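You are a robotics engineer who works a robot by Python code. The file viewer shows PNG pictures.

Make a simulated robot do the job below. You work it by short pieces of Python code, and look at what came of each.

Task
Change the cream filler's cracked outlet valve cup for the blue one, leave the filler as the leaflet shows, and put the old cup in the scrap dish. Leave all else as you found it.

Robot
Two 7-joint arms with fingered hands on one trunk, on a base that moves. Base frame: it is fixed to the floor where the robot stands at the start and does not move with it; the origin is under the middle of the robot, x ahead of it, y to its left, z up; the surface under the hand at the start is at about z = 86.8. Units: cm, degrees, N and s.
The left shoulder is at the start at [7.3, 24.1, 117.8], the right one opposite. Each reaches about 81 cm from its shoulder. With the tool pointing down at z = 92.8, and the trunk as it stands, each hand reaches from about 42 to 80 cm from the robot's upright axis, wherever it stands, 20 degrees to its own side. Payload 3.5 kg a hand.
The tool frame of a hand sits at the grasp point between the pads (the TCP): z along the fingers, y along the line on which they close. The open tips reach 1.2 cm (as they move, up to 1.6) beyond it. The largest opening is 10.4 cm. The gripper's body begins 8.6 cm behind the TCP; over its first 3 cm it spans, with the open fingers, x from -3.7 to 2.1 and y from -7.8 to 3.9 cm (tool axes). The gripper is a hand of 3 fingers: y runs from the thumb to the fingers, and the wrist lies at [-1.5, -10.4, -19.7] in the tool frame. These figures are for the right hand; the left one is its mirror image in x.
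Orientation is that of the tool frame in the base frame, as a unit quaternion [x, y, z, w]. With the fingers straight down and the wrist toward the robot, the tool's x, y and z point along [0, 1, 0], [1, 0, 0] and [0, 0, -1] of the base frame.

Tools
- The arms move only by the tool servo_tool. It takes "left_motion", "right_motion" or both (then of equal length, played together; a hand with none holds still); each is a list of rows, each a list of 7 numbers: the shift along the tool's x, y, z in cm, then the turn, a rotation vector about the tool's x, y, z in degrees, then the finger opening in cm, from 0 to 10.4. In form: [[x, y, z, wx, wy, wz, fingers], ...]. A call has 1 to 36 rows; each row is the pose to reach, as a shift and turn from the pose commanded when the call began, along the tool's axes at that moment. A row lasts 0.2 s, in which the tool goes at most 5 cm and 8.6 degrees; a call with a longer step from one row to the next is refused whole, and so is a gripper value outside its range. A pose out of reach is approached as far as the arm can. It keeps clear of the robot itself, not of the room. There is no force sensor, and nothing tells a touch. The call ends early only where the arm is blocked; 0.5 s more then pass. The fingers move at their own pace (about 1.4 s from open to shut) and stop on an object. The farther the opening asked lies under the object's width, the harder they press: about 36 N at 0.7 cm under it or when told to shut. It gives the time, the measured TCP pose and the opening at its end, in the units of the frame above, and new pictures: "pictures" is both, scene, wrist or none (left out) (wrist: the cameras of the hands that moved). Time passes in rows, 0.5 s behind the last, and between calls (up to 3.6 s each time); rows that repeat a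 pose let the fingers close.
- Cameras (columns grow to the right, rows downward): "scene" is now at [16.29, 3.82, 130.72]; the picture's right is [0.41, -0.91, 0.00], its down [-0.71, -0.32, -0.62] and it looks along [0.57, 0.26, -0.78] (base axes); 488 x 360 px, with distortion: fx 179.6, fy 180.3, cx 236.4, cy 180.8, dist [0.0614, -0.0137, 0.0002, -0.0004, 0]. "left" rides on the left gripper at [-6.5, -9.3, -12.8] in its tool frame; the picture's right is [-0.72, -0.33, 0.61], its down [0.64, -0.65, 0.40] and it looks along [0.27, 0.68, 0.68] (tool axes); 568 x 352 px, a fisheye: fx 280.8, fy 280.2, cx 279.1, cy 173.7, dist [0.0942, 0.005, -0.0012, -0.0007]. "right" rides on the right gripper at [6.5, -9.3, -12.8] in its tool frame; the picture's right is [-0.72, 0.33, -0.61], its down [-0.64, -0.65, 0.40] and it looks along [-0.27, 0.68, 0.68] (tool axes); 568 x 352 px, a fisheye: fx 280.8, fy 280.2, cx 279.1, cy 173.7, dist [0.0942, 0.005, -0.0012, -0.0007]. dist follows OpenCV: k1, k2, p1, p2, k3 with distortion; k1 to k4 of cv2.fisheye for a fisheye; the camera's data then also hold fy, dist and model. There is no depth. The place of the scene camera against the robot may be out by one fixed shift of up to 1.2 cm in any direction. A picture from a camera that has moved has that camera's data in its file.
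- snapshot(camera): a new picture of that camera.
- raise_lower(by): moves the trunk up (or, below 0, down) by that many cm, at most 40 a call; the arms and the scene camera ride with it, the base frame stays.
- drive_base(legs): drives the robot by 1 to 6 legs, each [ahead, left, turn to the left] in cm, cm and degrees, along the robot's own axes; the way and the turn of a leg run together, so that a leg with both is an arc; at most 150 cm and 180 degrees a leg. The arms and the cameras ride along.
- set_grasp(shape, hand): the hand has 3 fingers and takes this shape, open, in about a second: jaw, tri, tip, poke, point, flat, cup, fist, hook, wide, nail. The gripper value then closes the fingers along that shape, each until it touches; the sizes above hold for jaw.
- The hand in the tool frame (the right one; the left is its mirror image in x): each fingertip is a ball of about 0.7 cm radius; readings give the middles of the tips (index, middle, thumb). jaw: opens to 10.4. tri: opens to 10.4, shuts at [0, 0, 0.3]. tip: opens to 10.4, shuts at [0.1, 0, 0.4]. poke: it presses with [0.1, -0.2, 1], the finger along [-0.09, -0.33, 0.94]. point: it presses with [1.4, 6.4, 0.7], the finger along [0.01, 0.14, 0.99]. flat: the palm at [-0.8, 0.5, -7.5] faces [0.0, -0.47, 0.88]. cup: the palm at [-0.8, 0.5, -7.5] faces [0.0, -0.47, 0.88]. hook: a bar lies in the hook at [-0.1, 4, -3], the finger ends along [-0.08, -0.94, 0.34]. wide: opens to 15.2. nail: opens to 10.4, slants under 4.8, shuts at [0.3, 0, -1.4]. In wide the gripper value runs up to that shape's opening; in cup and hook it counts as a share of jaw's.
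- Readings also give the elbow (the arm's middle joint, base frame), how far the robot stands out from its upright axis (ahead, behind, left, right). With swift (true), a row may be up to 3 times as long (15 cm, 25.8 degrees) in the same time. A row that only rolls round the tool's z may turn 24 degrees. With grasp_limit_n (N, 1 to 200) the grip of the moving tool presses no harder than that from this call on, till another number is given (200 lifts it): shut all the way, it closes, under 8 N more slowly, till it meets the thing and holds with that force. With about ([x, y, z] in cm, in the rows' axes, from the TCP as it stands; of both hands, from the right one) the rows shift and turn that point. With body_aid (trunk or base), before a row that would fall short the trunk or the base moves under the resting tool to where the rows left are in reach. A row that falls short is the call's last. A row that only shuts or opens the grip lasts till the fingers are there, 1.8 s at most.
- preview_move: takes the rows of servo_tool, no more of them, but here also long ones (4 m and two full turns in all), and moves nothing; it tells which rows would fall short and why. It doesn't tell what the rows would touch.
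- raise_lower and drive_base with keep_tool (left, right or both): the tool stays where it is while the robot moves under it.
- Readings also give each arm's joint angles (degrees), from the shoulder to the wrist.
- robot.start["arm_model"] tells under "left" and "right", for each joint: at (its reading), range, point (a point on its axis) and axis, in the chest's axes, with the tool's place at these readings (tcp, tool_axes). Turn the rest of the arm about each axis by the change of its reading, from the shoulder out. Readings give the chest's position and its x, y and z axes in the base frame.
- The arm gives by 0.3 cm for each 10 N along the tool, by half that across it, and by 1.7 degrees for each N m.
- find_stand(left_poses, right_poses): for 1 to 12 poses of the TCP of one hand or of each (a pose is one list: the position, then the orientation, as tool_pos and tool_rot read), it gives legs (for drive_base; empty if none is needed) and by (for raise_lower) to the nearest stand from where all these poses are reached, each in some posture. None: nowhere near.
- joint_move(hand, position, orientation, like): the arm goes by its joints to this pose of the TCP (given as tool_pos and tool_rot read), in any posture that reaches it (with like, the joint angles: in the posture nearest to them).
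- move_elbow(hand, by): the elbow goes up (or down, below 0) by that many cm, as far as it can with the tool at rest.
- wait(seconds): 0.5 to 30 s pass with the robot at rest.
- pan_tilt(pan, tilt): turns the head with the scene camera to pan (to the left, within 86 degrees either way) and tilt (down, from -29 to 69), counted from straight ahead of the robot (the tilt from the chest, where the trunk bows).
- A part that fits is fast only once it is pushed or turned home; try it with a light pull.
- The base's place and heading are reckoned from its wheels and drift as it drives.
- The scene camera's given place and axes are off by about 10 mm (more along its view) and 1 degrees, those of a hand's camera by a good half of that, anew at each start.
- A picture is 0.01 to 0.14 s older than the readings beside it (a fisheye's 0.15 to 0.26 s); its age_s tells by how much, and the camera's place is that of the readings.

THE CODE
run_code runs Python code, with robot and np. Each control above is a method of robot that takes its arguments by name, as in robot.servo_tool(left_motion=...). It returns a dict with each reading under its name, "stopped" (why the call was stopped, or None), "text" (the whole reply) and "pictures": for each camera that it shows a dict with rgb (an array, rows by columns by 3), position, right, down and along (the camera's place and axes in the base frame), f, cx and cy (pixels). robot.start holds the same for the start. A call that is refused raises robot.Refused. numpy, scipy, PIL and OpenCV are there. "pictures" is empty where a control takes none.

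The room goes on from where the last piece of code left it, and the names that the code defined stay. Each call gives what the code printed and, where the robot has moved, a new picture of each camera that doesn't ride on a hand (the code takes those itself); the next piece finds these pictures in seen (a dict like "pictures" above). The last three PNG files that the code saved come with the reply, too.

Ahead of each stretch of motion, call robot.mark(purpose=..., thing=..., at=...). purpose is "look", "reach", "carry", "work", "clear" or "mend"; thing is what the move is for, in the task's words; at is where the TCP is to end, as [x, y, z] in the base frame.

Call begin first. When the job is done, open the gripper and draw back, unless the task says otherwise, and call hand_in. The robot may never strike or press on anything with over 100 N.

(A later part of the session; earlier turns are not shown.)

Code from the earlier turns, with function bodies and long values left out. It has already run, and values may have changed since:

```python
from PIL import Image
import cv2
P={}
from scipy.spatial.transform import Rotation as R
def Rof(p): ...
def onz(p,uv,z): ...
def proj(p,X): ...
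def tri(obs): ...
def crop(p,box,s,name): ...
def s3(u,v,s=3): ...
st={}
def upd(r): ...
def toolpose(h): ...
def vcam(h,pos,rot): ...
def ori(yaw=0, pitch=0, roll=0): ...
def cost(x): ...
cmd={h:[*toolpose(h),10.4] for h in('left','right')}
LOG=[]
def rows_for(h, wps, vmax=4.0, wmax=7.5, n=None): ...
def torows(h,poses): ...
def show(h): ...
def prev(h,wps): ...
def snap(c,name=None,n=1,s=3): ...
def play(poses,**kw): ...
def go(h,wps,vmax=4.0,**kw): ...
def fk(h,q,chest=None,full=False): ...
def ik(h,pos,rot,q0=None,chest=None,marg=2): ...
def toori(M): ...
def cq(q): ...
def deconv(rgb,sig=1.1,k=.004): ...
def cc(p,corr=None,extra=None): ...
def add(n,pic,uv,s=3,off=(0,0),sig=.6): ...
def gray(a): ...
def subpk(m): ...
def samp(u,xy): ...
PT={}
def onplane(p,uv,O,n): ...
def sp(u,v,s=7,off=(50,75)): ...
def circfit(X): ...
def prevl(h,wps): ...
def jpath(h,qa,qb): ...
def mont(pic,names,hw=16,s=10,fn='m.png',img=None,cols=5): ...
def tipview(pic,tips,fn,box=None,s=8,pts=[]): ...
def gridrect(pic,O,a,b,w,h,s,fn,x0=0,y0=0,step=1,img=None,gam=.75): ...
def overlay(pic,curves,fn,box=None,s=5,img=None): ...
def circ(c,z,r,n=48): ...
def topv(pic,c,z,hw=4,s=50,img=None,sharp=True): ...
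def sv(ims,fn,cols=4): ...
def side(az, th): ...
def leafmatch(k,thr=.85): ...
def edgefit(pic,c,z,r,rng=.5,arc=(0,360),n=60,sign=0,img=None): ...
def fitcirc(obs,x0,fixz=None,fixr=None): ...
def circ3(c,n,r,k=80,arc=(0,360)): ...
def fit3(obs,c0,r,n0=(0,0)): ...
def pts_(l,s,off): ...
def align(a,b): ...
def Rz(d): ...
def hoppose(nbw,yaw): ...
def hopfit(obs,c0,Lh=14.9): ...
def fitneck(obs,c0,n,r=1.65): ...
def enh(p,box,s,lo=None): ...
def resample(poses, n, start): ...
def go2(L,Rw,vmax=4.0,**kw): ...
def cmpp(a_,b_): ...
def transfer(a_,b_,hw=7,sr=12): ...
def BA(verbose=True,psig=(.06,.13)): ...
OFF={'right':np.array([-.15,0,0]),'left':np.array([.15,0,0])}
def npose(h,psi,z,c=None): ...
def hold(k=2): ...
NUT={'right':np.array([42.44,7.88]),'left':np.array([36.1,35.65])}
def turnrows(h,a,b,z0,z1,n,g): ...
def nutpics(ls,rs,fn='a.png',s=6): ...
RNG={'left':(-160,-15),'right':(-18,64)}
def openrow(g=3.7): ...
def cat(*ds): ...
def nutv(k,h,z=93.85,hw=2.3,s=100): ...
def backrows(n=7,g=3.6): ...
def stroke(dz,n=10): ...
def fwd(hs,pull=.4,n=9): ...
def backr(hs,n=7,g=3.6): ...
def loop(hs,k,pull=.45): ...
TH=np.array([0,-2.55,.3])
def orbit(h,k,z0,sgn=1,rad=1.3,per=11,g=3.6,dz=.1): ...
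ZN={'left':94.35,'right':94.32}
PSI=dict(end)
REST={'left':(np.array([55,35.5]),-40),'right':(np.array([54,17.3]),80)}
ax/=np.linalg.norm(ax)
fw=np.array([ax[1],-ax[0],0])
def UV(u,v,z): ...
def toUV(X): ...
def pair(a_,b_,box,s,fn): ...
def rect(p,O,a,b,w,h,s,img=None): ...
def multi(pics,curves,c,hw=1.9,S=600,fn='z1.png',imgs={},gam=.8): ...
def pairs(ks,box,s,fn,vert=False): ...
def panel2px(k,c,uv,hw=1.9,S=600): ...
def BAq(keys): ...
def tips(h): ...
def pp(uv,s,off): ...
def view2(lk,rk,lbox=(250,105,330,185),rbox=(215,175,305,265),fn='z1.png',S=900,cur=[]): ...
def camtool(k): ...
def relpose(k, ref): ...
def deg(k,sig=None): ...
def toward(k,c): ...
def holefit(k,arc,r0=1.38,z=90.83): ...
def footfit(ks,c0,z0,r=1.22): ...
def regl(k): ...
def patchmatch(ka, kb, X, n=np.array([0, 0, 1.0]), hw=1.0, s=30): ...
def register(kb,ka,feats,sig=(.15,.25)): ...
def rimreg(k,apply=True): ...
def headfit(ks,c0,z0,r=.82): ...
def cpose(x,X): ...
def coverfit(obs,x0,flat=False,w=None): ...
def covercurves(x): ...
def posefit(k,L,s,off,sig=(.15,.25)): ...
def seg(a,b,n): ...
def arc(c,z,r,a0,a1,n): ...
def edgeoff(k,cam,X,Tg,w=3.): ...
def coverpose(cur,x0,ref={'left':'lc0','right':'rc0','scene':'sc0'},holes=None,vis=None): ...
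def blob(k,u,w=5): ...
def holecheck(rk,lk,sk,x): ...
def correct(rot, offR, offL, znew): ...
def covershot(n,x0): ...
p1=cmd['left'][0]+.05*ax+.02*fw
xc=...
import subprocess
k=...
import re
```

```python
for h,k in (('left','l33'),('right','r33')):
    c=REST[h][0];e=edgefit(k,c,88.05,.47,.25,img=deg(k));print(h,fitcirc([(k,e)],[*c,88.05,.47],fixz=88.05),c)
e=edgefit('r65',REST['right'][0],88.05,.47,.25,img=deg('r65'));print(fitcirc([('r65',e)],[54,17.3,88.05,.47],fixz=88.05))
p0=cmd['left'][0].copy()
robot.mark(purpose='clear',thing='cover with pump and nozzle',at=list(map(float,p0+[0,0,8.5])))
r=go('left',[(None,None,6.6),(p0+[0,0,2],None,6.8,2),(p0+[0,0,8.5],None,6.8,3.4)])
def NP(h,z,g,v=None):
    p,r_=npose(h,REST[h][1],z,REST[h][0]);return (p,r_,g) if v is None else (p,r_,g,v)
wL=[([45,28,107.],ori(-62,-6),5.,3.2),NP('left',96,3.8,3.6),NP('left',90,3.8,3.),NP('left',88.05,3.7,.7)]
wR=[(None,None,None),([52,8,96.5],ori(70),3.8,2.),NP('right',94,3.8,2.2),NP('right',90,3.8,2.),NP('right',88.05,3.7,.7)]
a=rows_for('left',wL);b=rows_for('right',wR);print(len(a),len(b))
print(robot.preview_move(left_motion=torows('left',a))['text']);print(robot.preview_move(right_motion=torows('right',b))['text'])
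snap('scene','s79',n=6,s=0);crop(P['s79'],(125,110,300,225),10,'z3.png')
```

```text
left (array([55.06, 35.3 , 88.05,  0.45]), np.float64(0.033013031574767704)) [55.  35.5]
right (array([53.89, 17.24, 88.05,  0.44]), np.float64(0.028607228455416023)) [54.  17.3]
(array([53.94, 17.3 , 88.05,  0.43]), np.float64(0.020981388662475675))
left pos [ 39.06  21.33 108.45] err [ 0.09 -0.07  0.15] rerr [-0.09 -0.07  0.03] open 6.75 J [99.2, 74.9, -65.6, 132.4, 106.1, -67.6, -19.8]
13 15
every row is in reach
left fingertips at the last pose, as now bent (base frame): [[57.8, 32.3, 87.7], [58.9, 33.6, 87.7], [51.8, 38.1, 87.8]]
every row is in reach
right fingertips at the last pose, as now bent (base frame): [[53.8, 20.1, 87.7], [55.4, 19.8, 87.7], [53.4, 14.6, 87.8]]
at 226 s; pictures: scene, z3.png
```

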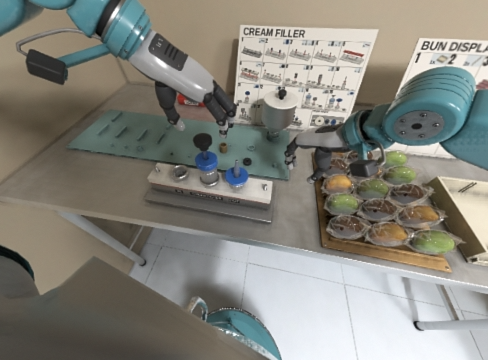

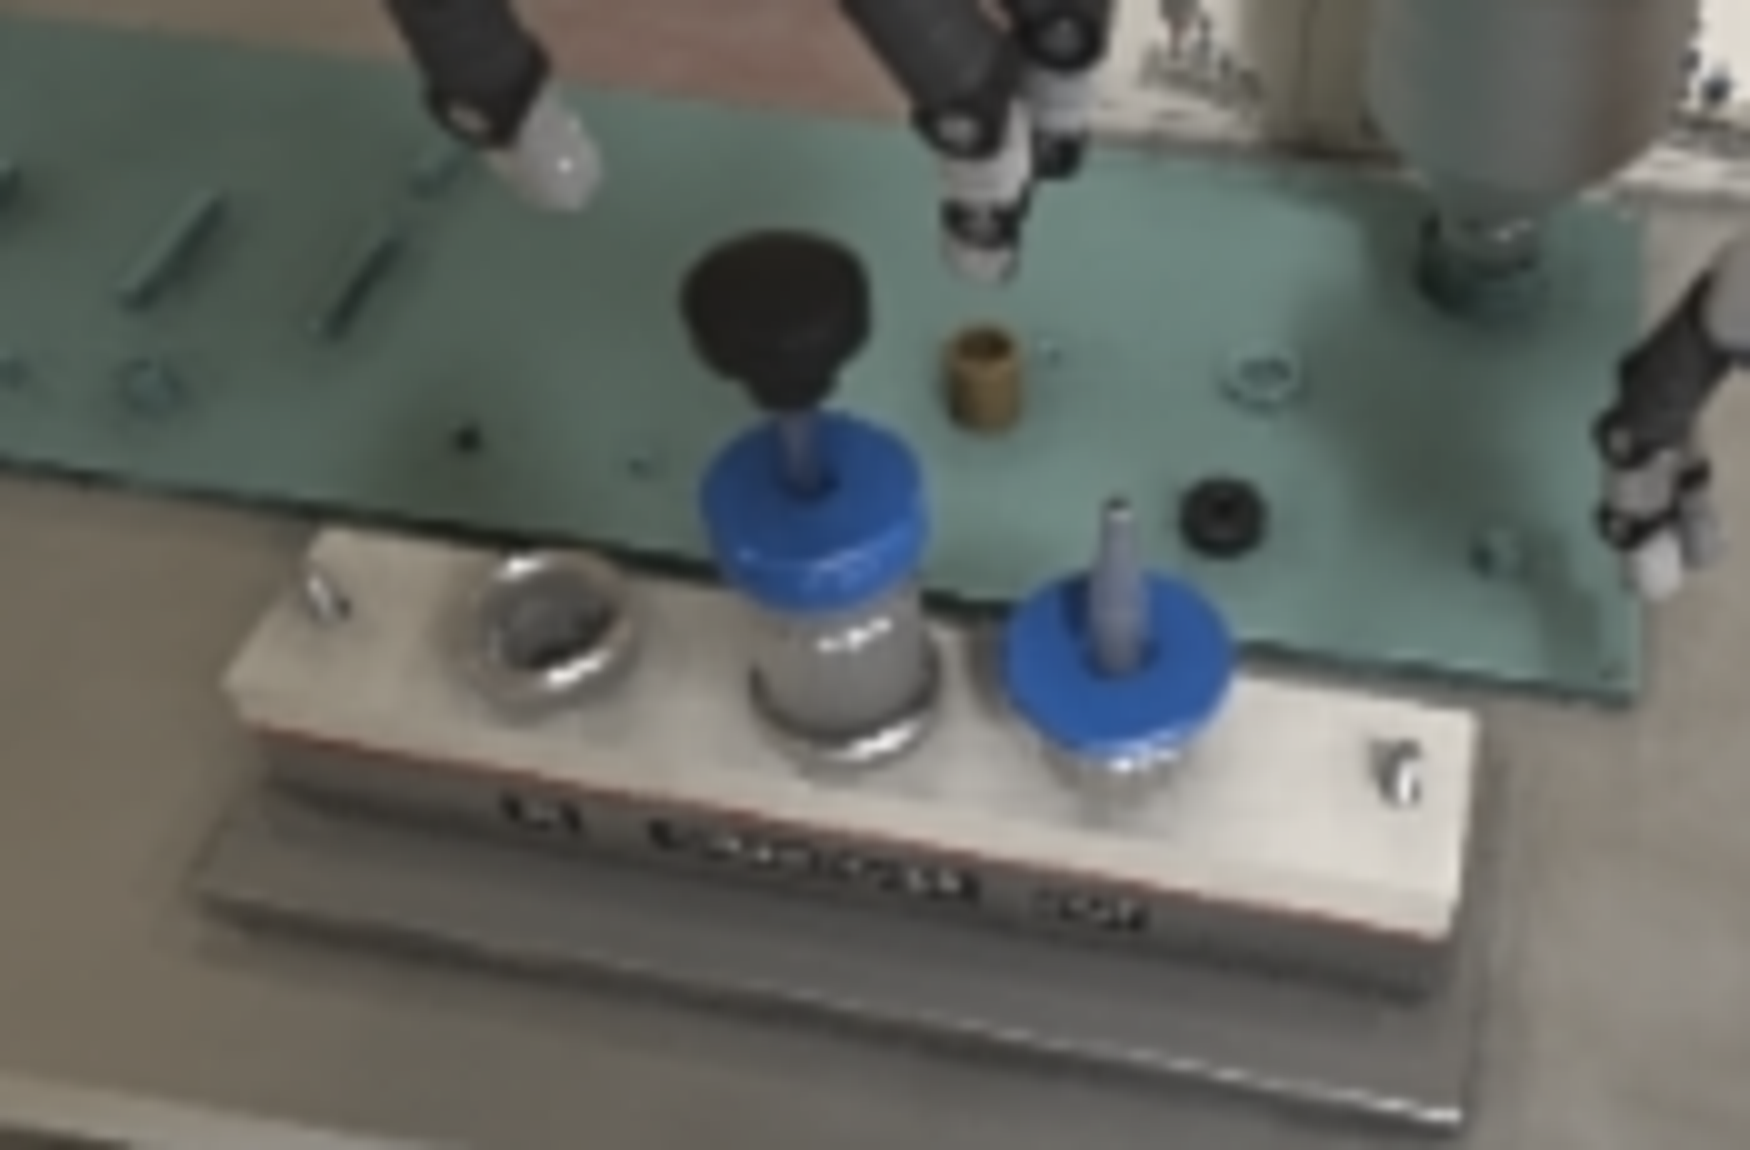

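```python
robot.mark(purpose='reach',thing='the two thumb nuts',at=[55.,35.5,88.05])
a=resample(a,len(b),tuple(cmd['left']))
cl={h:[(*npose(h,REST[h][1],88.05,REST[h][0]),g) for g in (3.6,0,0,0,0,0,0)] for h in ('left','right')}
r=play({'left':a+cl['left'],'right':b+cl['right']},grasp_limit_n=12)
print(st['left_fingertips'],st['right_fingertips'])
snap('left','l80',n=6,s=0);snap('right','r80',n=6,s=0)
nutpics(['l32','l80'],['r32','r80'],'z1.png')
```

```text
left pos [54.98 35.29 88.08] err [ 0.08 -0.1   0.03] rerr [ 0.2  -0.16 -0.1 ] open 1.8 J [75.8, 66.2, -76.9, 87.7, 96.4, -47.3, -25.9]
right pos [53.84 17.48 88.04] err [-0.01  0.15 -0.01] rerr [ 0.   0.  -0.1] open 2.2 J [84.7, -13.5, -84.4, 41.2, 93.4, -52.7, -32.4]
[[-0.67, 1.67, 0.44], [1.07, 1.49, 0.42], [0.03, -1.84, 0.34]] [[0.6, 1.96, 0.37], [-1.09, 1.63, 0.4], [0.02, -1.79, 0.26]]
at 232 s; pictures: scene, z1.png
```

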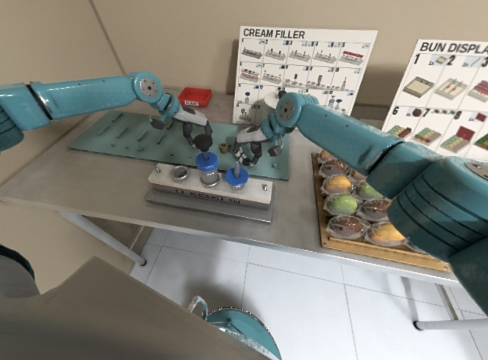

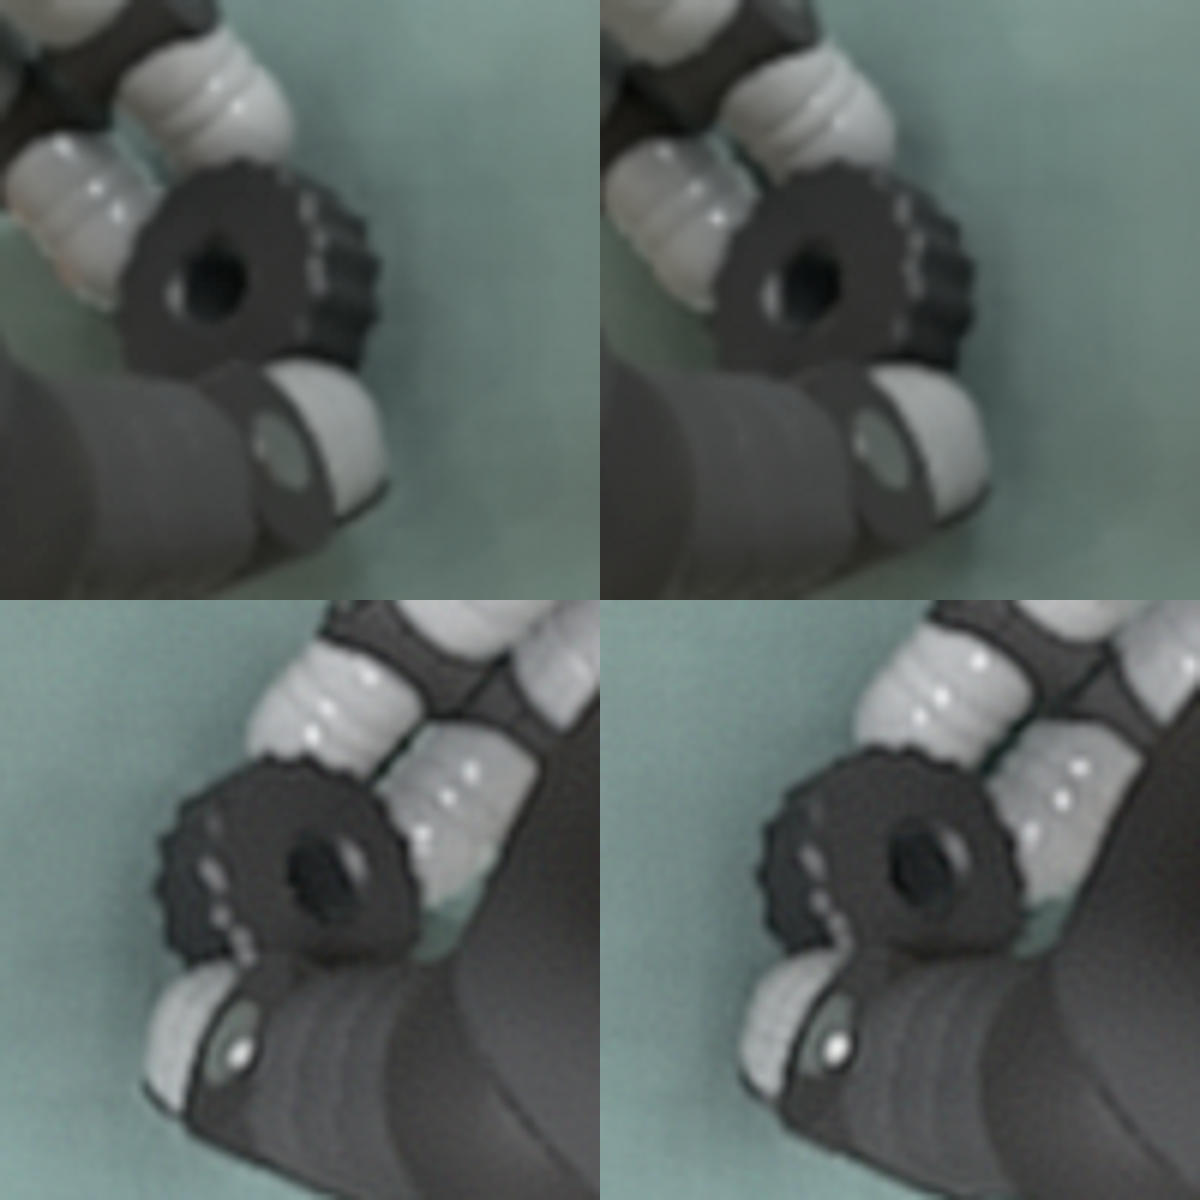

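```python
NUT['right']=PT['studR'][:2].copy()-[.03,.03];NUT['left']=PT['studL'][:2].copy()
robot.mark(purpose='carry',thing='the two thumb nuts',at=[36.1,35.65,94.33])
wL=[NP('left',90,0.,1.),(*npose('left',-36,96,[52,35.5]),0.,3.4),(*npose('left',-20,98,[40,35.6]),0.,3.2),(*npose('left',-15,97.5),0.,1.5)]
wR=[NP('right',90,0.,1.),(*npose('right',75,96,[52.5,13]),0.,2.6),(*npose('right',67,98,[47,8.3]),0.,2.6),(*npose('right',64,97.5),0.,1.6)]
r=go2(wL+hold(2),wR+hold(2))
snap('left','l81',n=10,s=0);snap('right','r81',n=12,s=0)
def nutview(lk,rk,fn='z1.png'):
    a=overlay(lk,[PT['studL'][None]],None,box=(240,190,350,300),s=8,img=deg(lk));b=overlay(rk,[PT['studR'][None]],None,box=(195,185,305,295),s=8,img=deg(rk))
    Image.fromarray(np.hstack([a,b])).save(fn)
nutview('l81','r81');crop(P['l81'],(0,0,568,352),2.5,'z2.png');crop(P['r81'],(0,0,568,352),2.5,'z3.png')
```

```text
left pos [36.21 35.8  97.55] err [0.15 0.27 0.05] rerr [ 0.23 -0.11  0.05] open 1.86 J [81.8, 106.0, -75.3, 141.6, 75.2, -51.3, 27.4]
right pos [42.35  7.9  97.56] err [ 0.03 -0.09  0.06] rerr [-0.11  0.03  0.12] open 2.29 J [99.2, 16.8, -90.0, 108.9, 70.9, -57.9, 33.6]
at 235 s; pictures: scene, z1.png, z2.png, z3.png
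```

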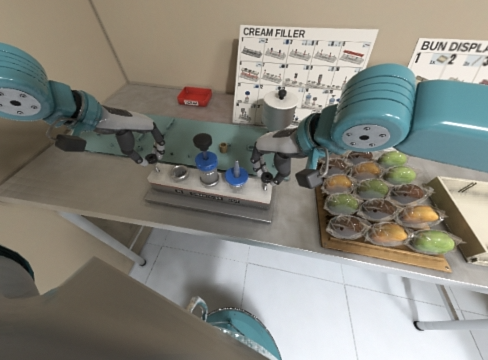

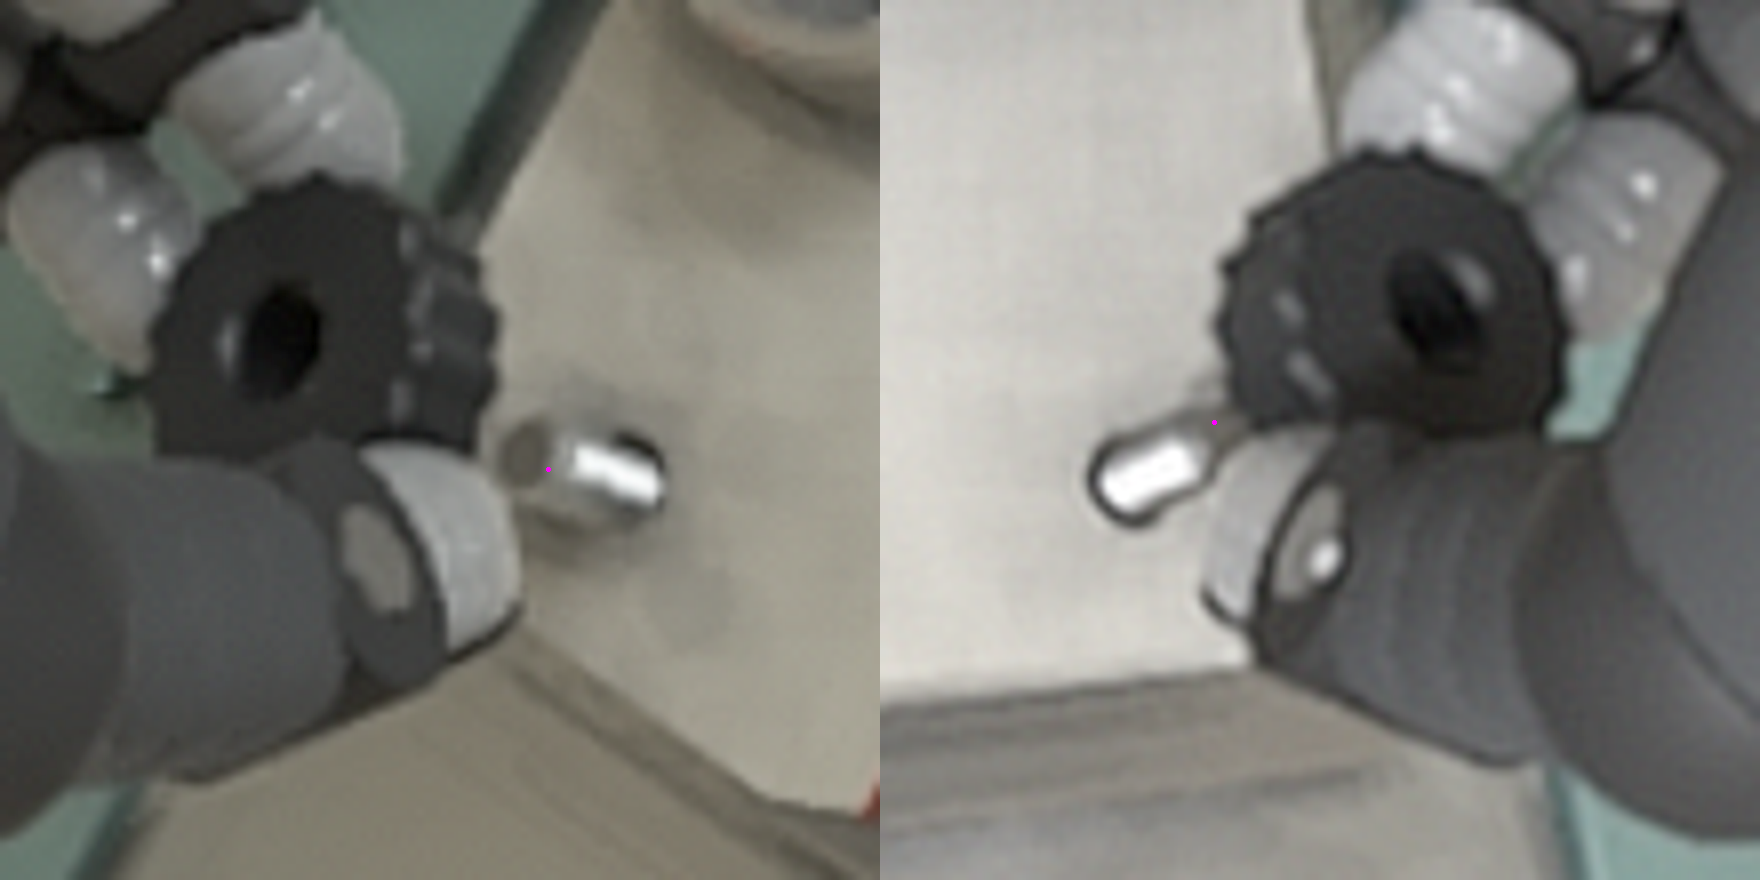

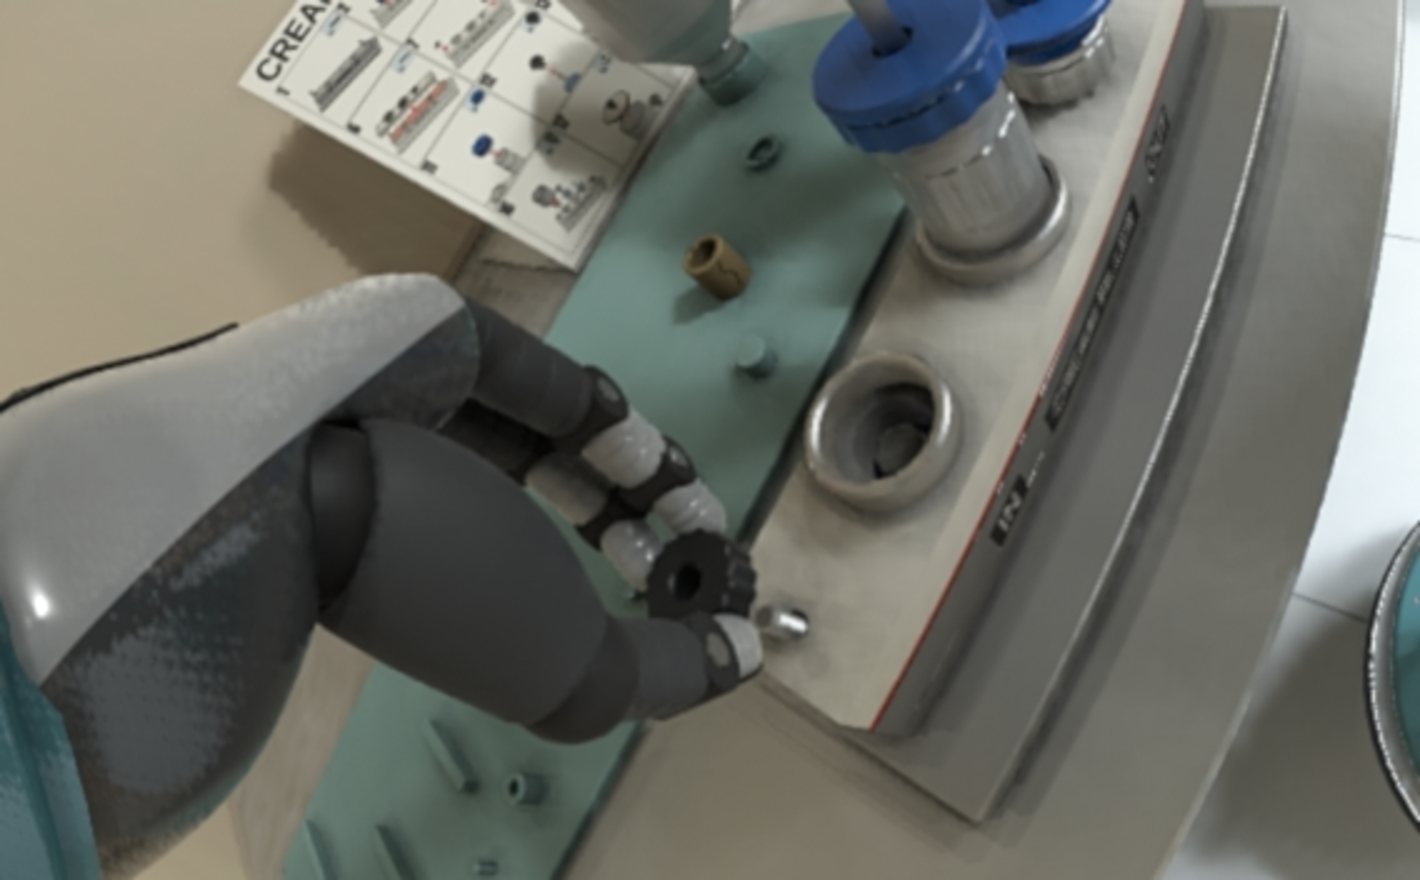

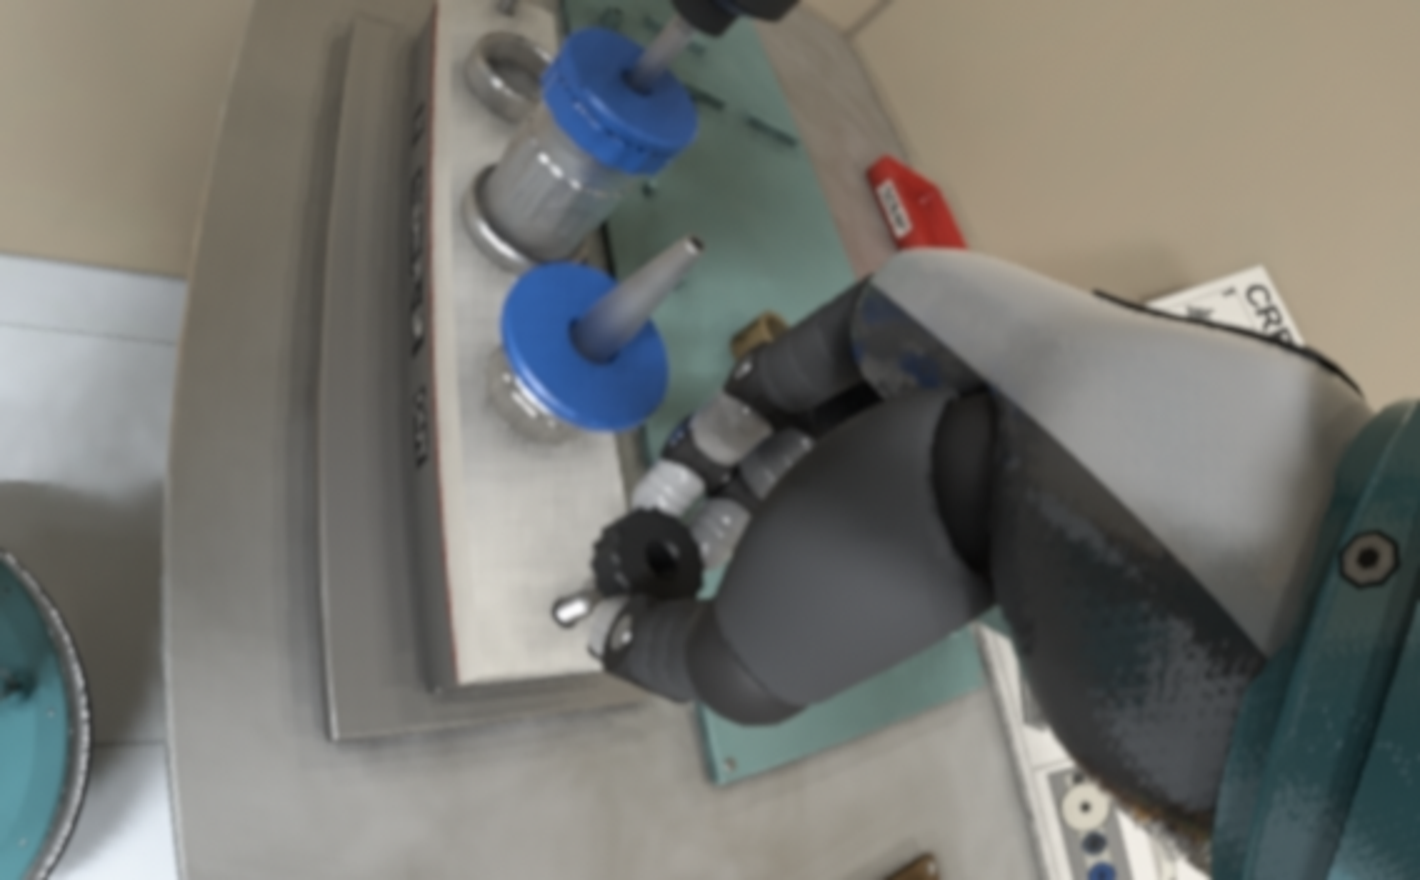

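```python
def nutoff(k,h,box,s,nutuv,studuv,baseuv):
    p=cc(k);zt=P[k]['tool'][0][2]
    N=onz(p,pp(nutuv,s,box),zt);S=onz(p,pp(studuv,s,box),94.17);B=onz(p,pp(baseuv,s,box),92.6)
    e=edgefit(k,N[:2],zt,1.27,.2,arc=(toward(k,N)+100,toward(k,N)+260),img=deg(k));xo,_=fitcirc([(k,e)],[*N,1.27],fixz=zt,fixr=1.27)
    print(h,'nut',N,'outer',xo[:2],'stud',S,'base',B,'move',S[:2]-N[:2],'tool-frame nut',P[k]['tool'][1].inv().apply(N-P[k]['tool'][0]))
    return S[:2]-N[:2]
dl=nutoff('l81','left',(240,190),8,(272,342),(526,455),(630,478))
dr=nutoff('r81','right',(195,185),8,(560,305),(342,428),(255,478))
# reference: nuts on their studs
for k,h,box,uv in (('l31','left',(240,185),(1413-1200,285)),('r31','right',(210,180),(1523-1200,878-600)),('l30','left',(240,185),(812-600,285)),('r30','right',(210,180),(922-600,885-600))):
    N=onz(cc(k),pp(uv,6,box),P[k]['tool'][0][2]);print(k,N,N[:2]-PT['stud'+h[0].upper()][:2],P[k]['tool'][1].inv().apply(N-P[k]['tool'][0]))
```

```text
left nut [36.51 35.66 97.55] outer [36.56 35.66] stud [36.34 35.72 94.17] base [36.35 35.58 92.6 ] move [-0.16  0.06] tool-frame nut [-0.05  0.32  0.  ]
right nut [42.45  8.04 97.56] outer [42.44  8.02] stud [42.55  7.91 94.17] base [42.55  7.8  92.6 ] move [ 0.1  -0.13] tool-frame nut [-0.03  0.17 -0.  ]
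l31 [36.08 35.63 95.  ] [-0.02 -0.05] [ 0.06  0.   -0.  ]
r31 [42.57  7.91 94.93] [ 0.09 -0.04] [-0.22  0.02  0.  ]
l30 [36.22 35.6  94.31] [ 0.12 -0.07] [0.07 0.06 0.  ]
r30 [42.67  7.85 94.28] [ 0.18 -0.1 ] [-0.22  0.2   0.  ]
at 235 s; pictures: none, as the robot has not moved
```

```python
def camtf(h):
    o=[];rs=[]
    for k,p in P.items():
        if p.get('cam')==h and 'tool' in p and k not in ('r53','r54','r55','r56','r57','r58','r59','r60','l58','l62','r62','l57','l53') and not (k[1:].isdigit() and 70<=int(k[1:])<=78):
            U,_,Vt=np.linalg.svd(Rof(p));M=R.from_matrix(U@Vt);o.append(M.inv().apply(p['tool'][0]-p['position']));rs.append(M.inv()*p['tool'][1])
    return np.median(o,0),R.concatenate(rs).mean(),np.std(o,0)
CT_={h:camtf(h) for h in ('left','right')};print(CT_['left'][0],CT_['left'][2],CT_['right'][0],CT_['right'][2])
def toolof(k):
    p=P[k];U,_,Vt=np.linalg.svd(Rof(p));M=R.from_matrix(U@Vt);t=CT_[p['cam']];return p['position']+M.apply(t[0]),M*t[1]
for k in ['l81','r81','l31','r31','l30','r30','l80','r80']:
    print(k,toolof(k)[0],P[k]['tool'][0]);P[k]['tool']=toolof(k)
dl=nutoff('l81','left',(240,190),8,(272,342),(526,455),(630,478))
dr=nutoff('r81','right',(195,185),8,(560,305),(342,428),(255,478))
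for k,h,box,uv in (('l31','left',(240,185),(1413-1200,285)),('r31','right',(210,180),(1523-1200,878-600)),('l80','left',(240,185),(808-600,283)),('r80','right',(210,180),(928-600,860-600))):
    N=onz(cc(k),pp(uv,6,box),P[k]['tool'][0][2]);print(k,N,N[:2]-PT['stud'+h[0].upper()][:2],P[k]['tool'][1].inv().apply(N-P[k]['tool'][0]))
```

```text
[ 0.19  3.33 16.76] [0.09 0.08 0.11] [-0.26  3.27 16.85] [0.09 0.09 0.08]
l81 [36.29 35.58 97.57] [36.21 35.8  97.55]
r81 [42.22  7.84 97.53] [42.35  7.9  97.56]
l31 [36.06 35.76 95.02] [36.02 35.64 95.  ]
r31 [42.39  8.03 95.  ] [42.46  8.1  94.93]
l30 [36.36 35.73 94.38] [36.26 35.69 94.31]
r30 [42.74  8.01 94.26] [42.54  8.12 94.28]
l80 [55.12 35.43 88.09] [54.98 35.29 88.08]
r80 [53.8  17.43 87.98] [53.84 17.48 88.04]
left nut [36.49 35.66 97.57] outer [36.54 35.65] stud [36.34 35.72 94.17] base [36.35 35.58 92.6 ] move [-0.15  0.06] tool-frame nut [0.13 0.17 0.  ]
right nut [42.48  8.06 97.53] outer [42.47  8.03] stud [42.55  7.91 94.17] base [42.55  7.8  92.6 ] move [ 0.07 -0.15] tool-frame nut [-0.14  0.31 -0.  ]
l31 [36.07 35.64 95.02] [-0.03 -0.03] [ 0.02  0.11 -0.  ]
r31 [42.52  7.92 95.  ] [ 0.03 -0.04] [-0.16  0.07 -0.  ]
l80 [55.29 35.37 88.09] [19.19 -0.3 ] [ 0.07  0.17 -0.  ]
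r80 [53.97 17.68 87.98] [11.49  9.73] [-0.13  0.28  0.  ]
at 235 s; pictures: none, as the robot has not moved
```

```python
D={'left':np.array([-.15,.04,0]),'right':np.array([.08,-.16,0])};rows={}
for h in D:
    p=cmd[h][0]+D[h];rows[h]=rows_for(h,[([p[0],p[1],96.6],None,0.,.9),([p[0],p[1],95.7],None,0.,.45),([p[0],p[1],94.85],None,0.,.17)]+hold(1))
r=play(rows)
snap('left','l82',n=8,s=0);snap('right','r82',n=8,s=0)
nutpics(['l81','l82','l31'],['r81','r82','r31'],'z1.png');print(toolof('l82')[0],toolof('r82')[0])
```

```text
left pos [36.15 35.62 94.87] err [0.24 0.05 0.02] rerr [ 0.16 -0.02  0.05] open 1.87 J [78.9, 105.4, -79.5, 141.4, 68.3, -46.9, 30.1]
right pos [42.5   7.79 94.96] err [ 0.1  -0.04  0.11] rerr [-0.11  0.03  0.12] open 2.32 J [96.1, 16.9, -91.9, 108.3, 67.2, -56.1, 33.6]
[36.15 35.7  94.95] [42.45  7.77 94.85]
at 237 s; pictures: scene, z1.png
```

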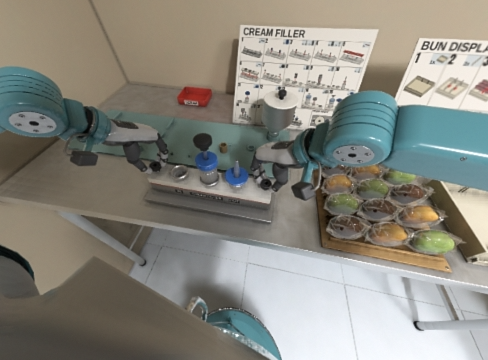

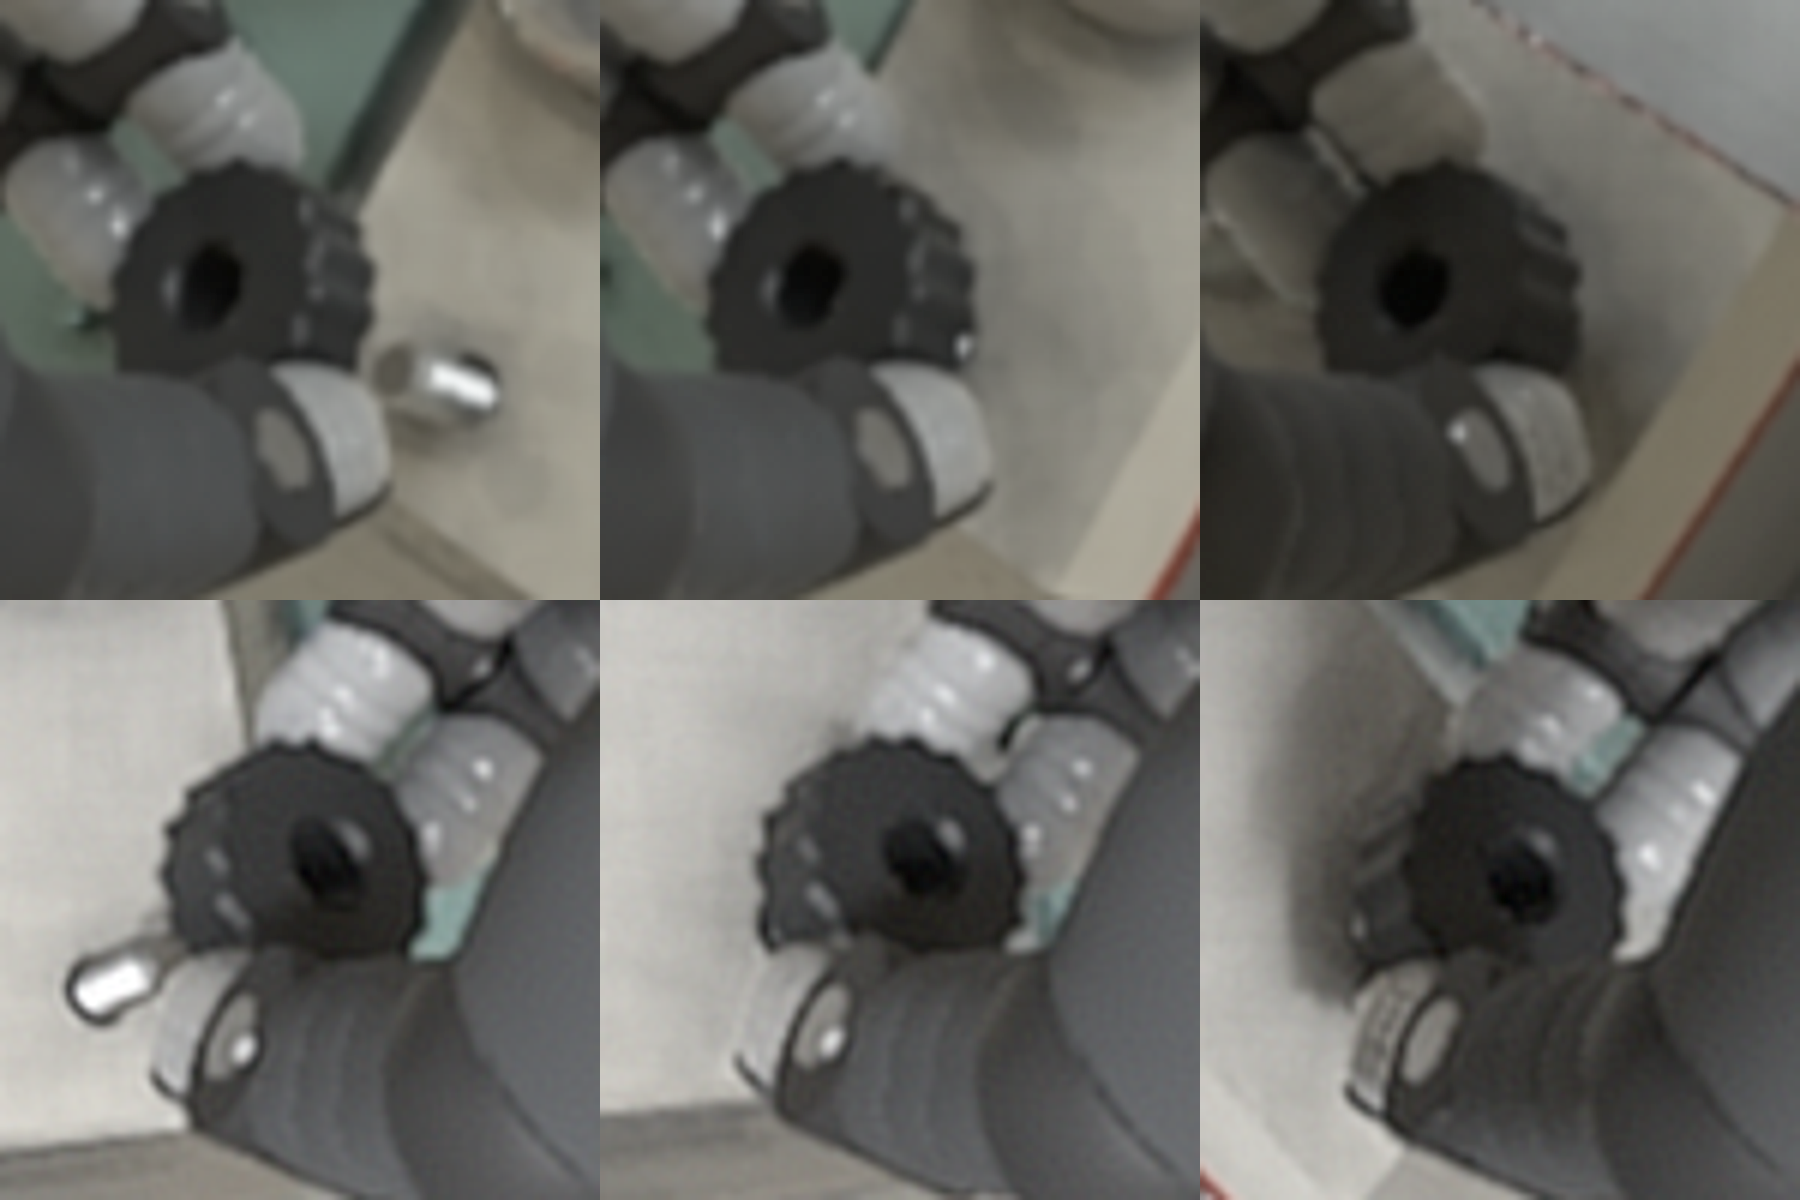

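```python
print(TH)
robot.mark(purpose='work',thing='the two thumb nuts',at=[36.1,35.65,93.98])
OFF={'left':np.array([.12,.08,0]),'right':np.array([-.15,.15,0])}
rows={}
for h in ('left','right'):
    a,b=RNG[h][1],RNG[h][0];p=cmd[h][0];d=p-npose(h,a,p[2])[0];print(h,d)
    rows[h]=rows_for(h,[([p[0],p[1],94.22],None,0.,.21)])
    t=turnrows(h,a,b,94.22,94.16,8,0.)
    rows[h]+=[(q+d*(1-(i+1)/8),r_,g) for i,(q,r_,g) in enumerate(t)]
    rows[h]+=rows[h][-1:]*2
r=play(rows)
snap('left','l83',n=8,s=0);snap('right','r83',n=8,s=0)
nutpics(['l30','l83','l17'],['r30','r83','r17'],'z1.png');print(toolof('l83')[0],toolof('r83')[0])
```

```text
[ 0.   -2.55  0.3 ]
left [-0.08 -0.01  0.  ]
right [ 0.15 -0.03  0.  ]
left pos [36.09 35.83 94.35] err [-0.04  0.02  0.19] rerr [-0.08  0.48 -0.21] open 1.64 J [86.9, 66.8, -81.3, 99.8, 116.1, -110.6, -122.0]
right pos [42.43  8.01 94.22] err [ 0.07 -0.1   0.06] rerr [-0.12 -0.23 -0.23] open 2.23 J [93.6, -6.9, -92.3, 99.0, 52.8, -109.1, 118.9]
[36.14 35.86 94.21] [42.42  8.05 94.29]
at 240 s; pictures: scene, z1.png
```

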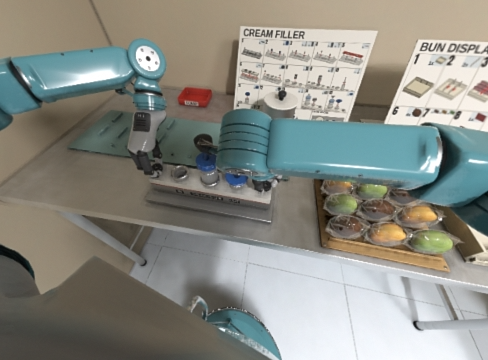

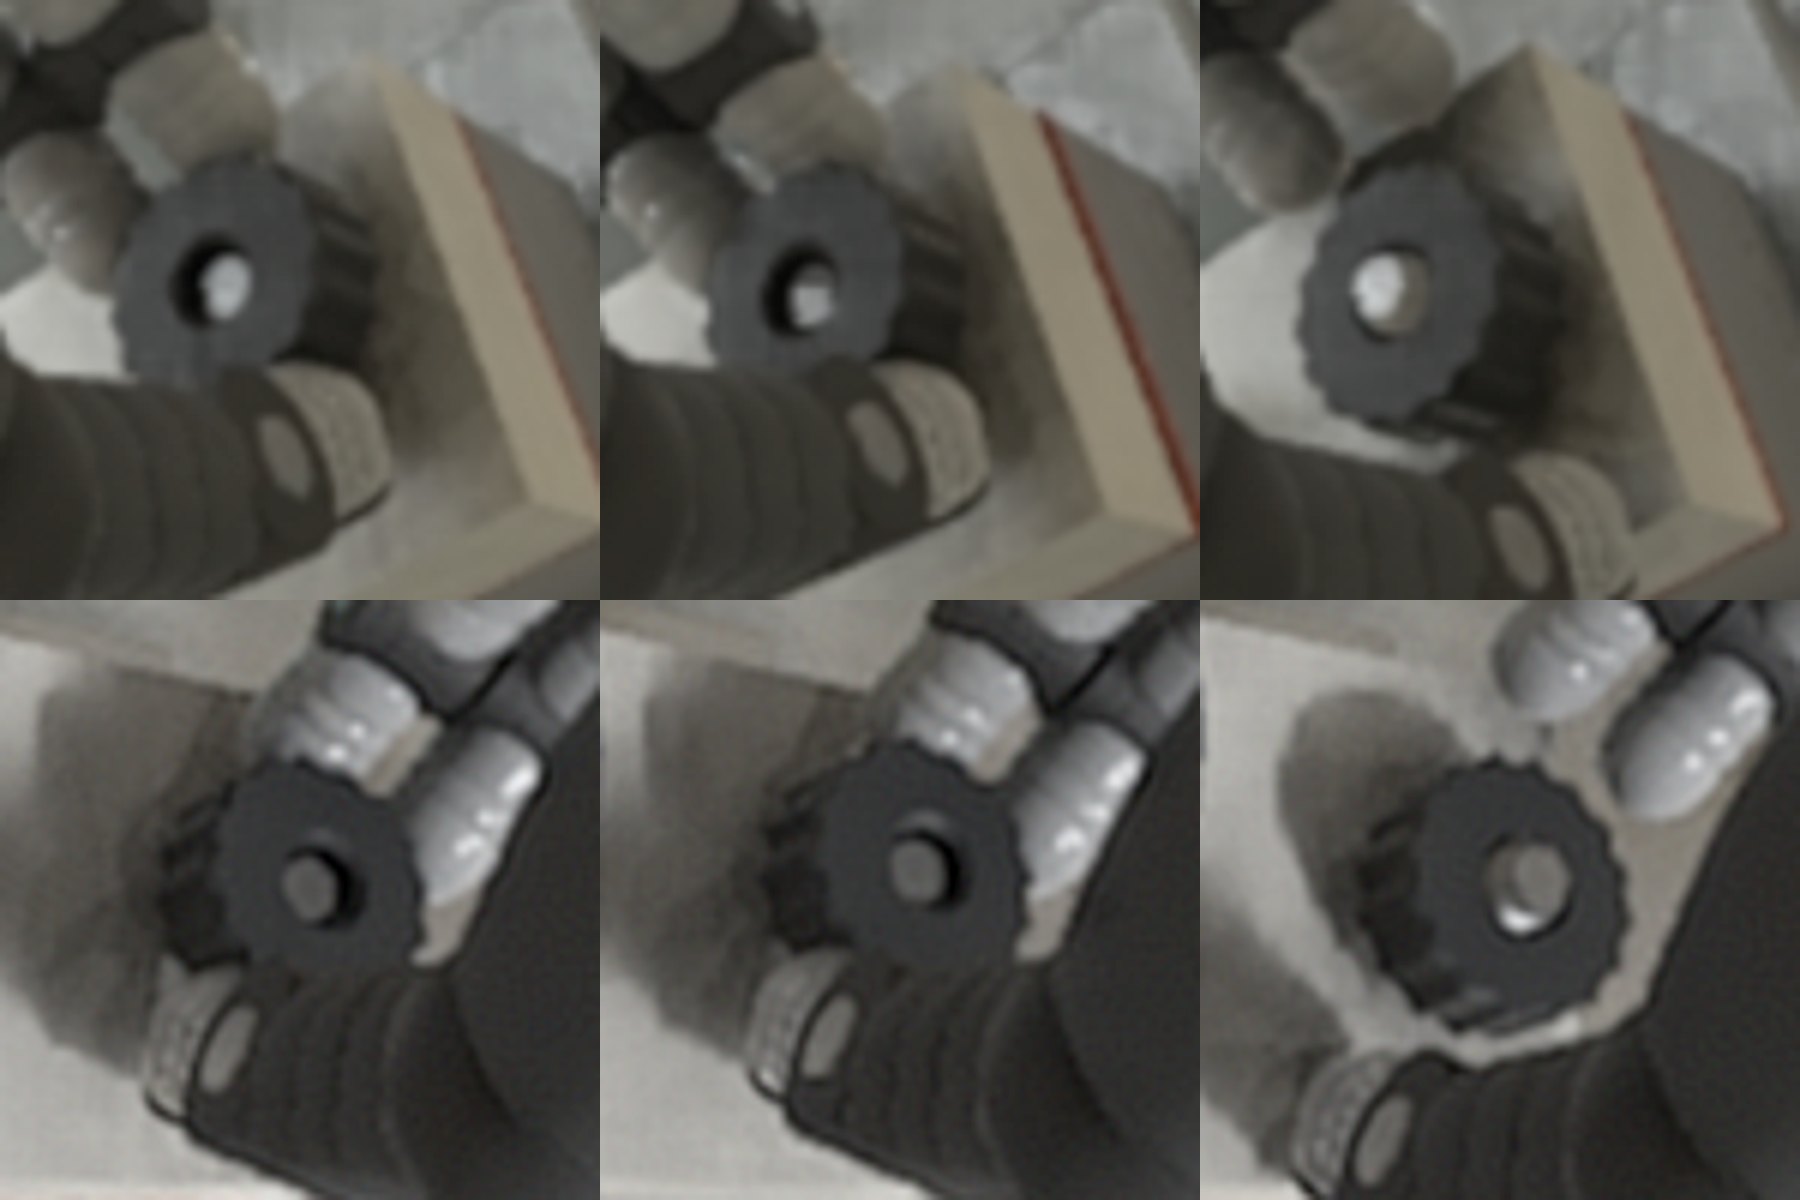

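```python
PSI={'left':-160,'right':-18};HS_=('left','right')
def openrows(h,g=3.6,n=2): return [(cmd[h][0],cmd[h][1],g)]*n
rows={h:openrows(h)+orbit(h,3,94.3,sgn=-1,rad=1.4,dz=.07) for h in HS_}
r=play(rows)
rows={h:[(*npose(h,PSI[h],94.2),3.6)]*2 for h in HS_}
snap('left','l84',n=8,s=0);snap('right','r84',n=8,s=0)
def nutzoom(ks,fn='z1.png',S=450):
    out=[]
    for row in ks:
        o=[]
        for k in row:
            c=PT['studL' if k[0]=='l' else 'studR'];u=proj(cc(k),c);b=(int(u[0])-28,int(u[1])-28,int(u[0])+28,int(u[1])+28)
            t=overlay(k,[],None,box=b,s=S/56,img=deg(k));t=(255*(t/255.)**.8).astype(np.uint8);cv2.putText(t,k,(5,20),0,.7,(255,255,0),2);o.append(cv2.resize(t,(S,S)))
        out.append(np.hstack(o))
    Image.fromarray(np.vstack(out)).save(fn)
nutzoom([['l30','l83','l84','l17'],['r30','r83','r84','r17']])
```

```text
left pos [35.3  35.23 94.03] err [ 0.28 -0.05 -0.06] rerr [ 0.12 -0.23  0.2 ] open 3.69 J [87.8, 68.5, -82.3, 103.4, 116.6, -108.8, -120.0]
right pos [43.35  7.55 94.01] err [-0.2  -0.02 -0.08] rerr [-0.19 -0.13  0.02] open 3.89 J [95.2, -5.5, -93.0, 98.9, 53.9, -107.3, 118.1]
at 249 s; pictures: scene, z1.png
```

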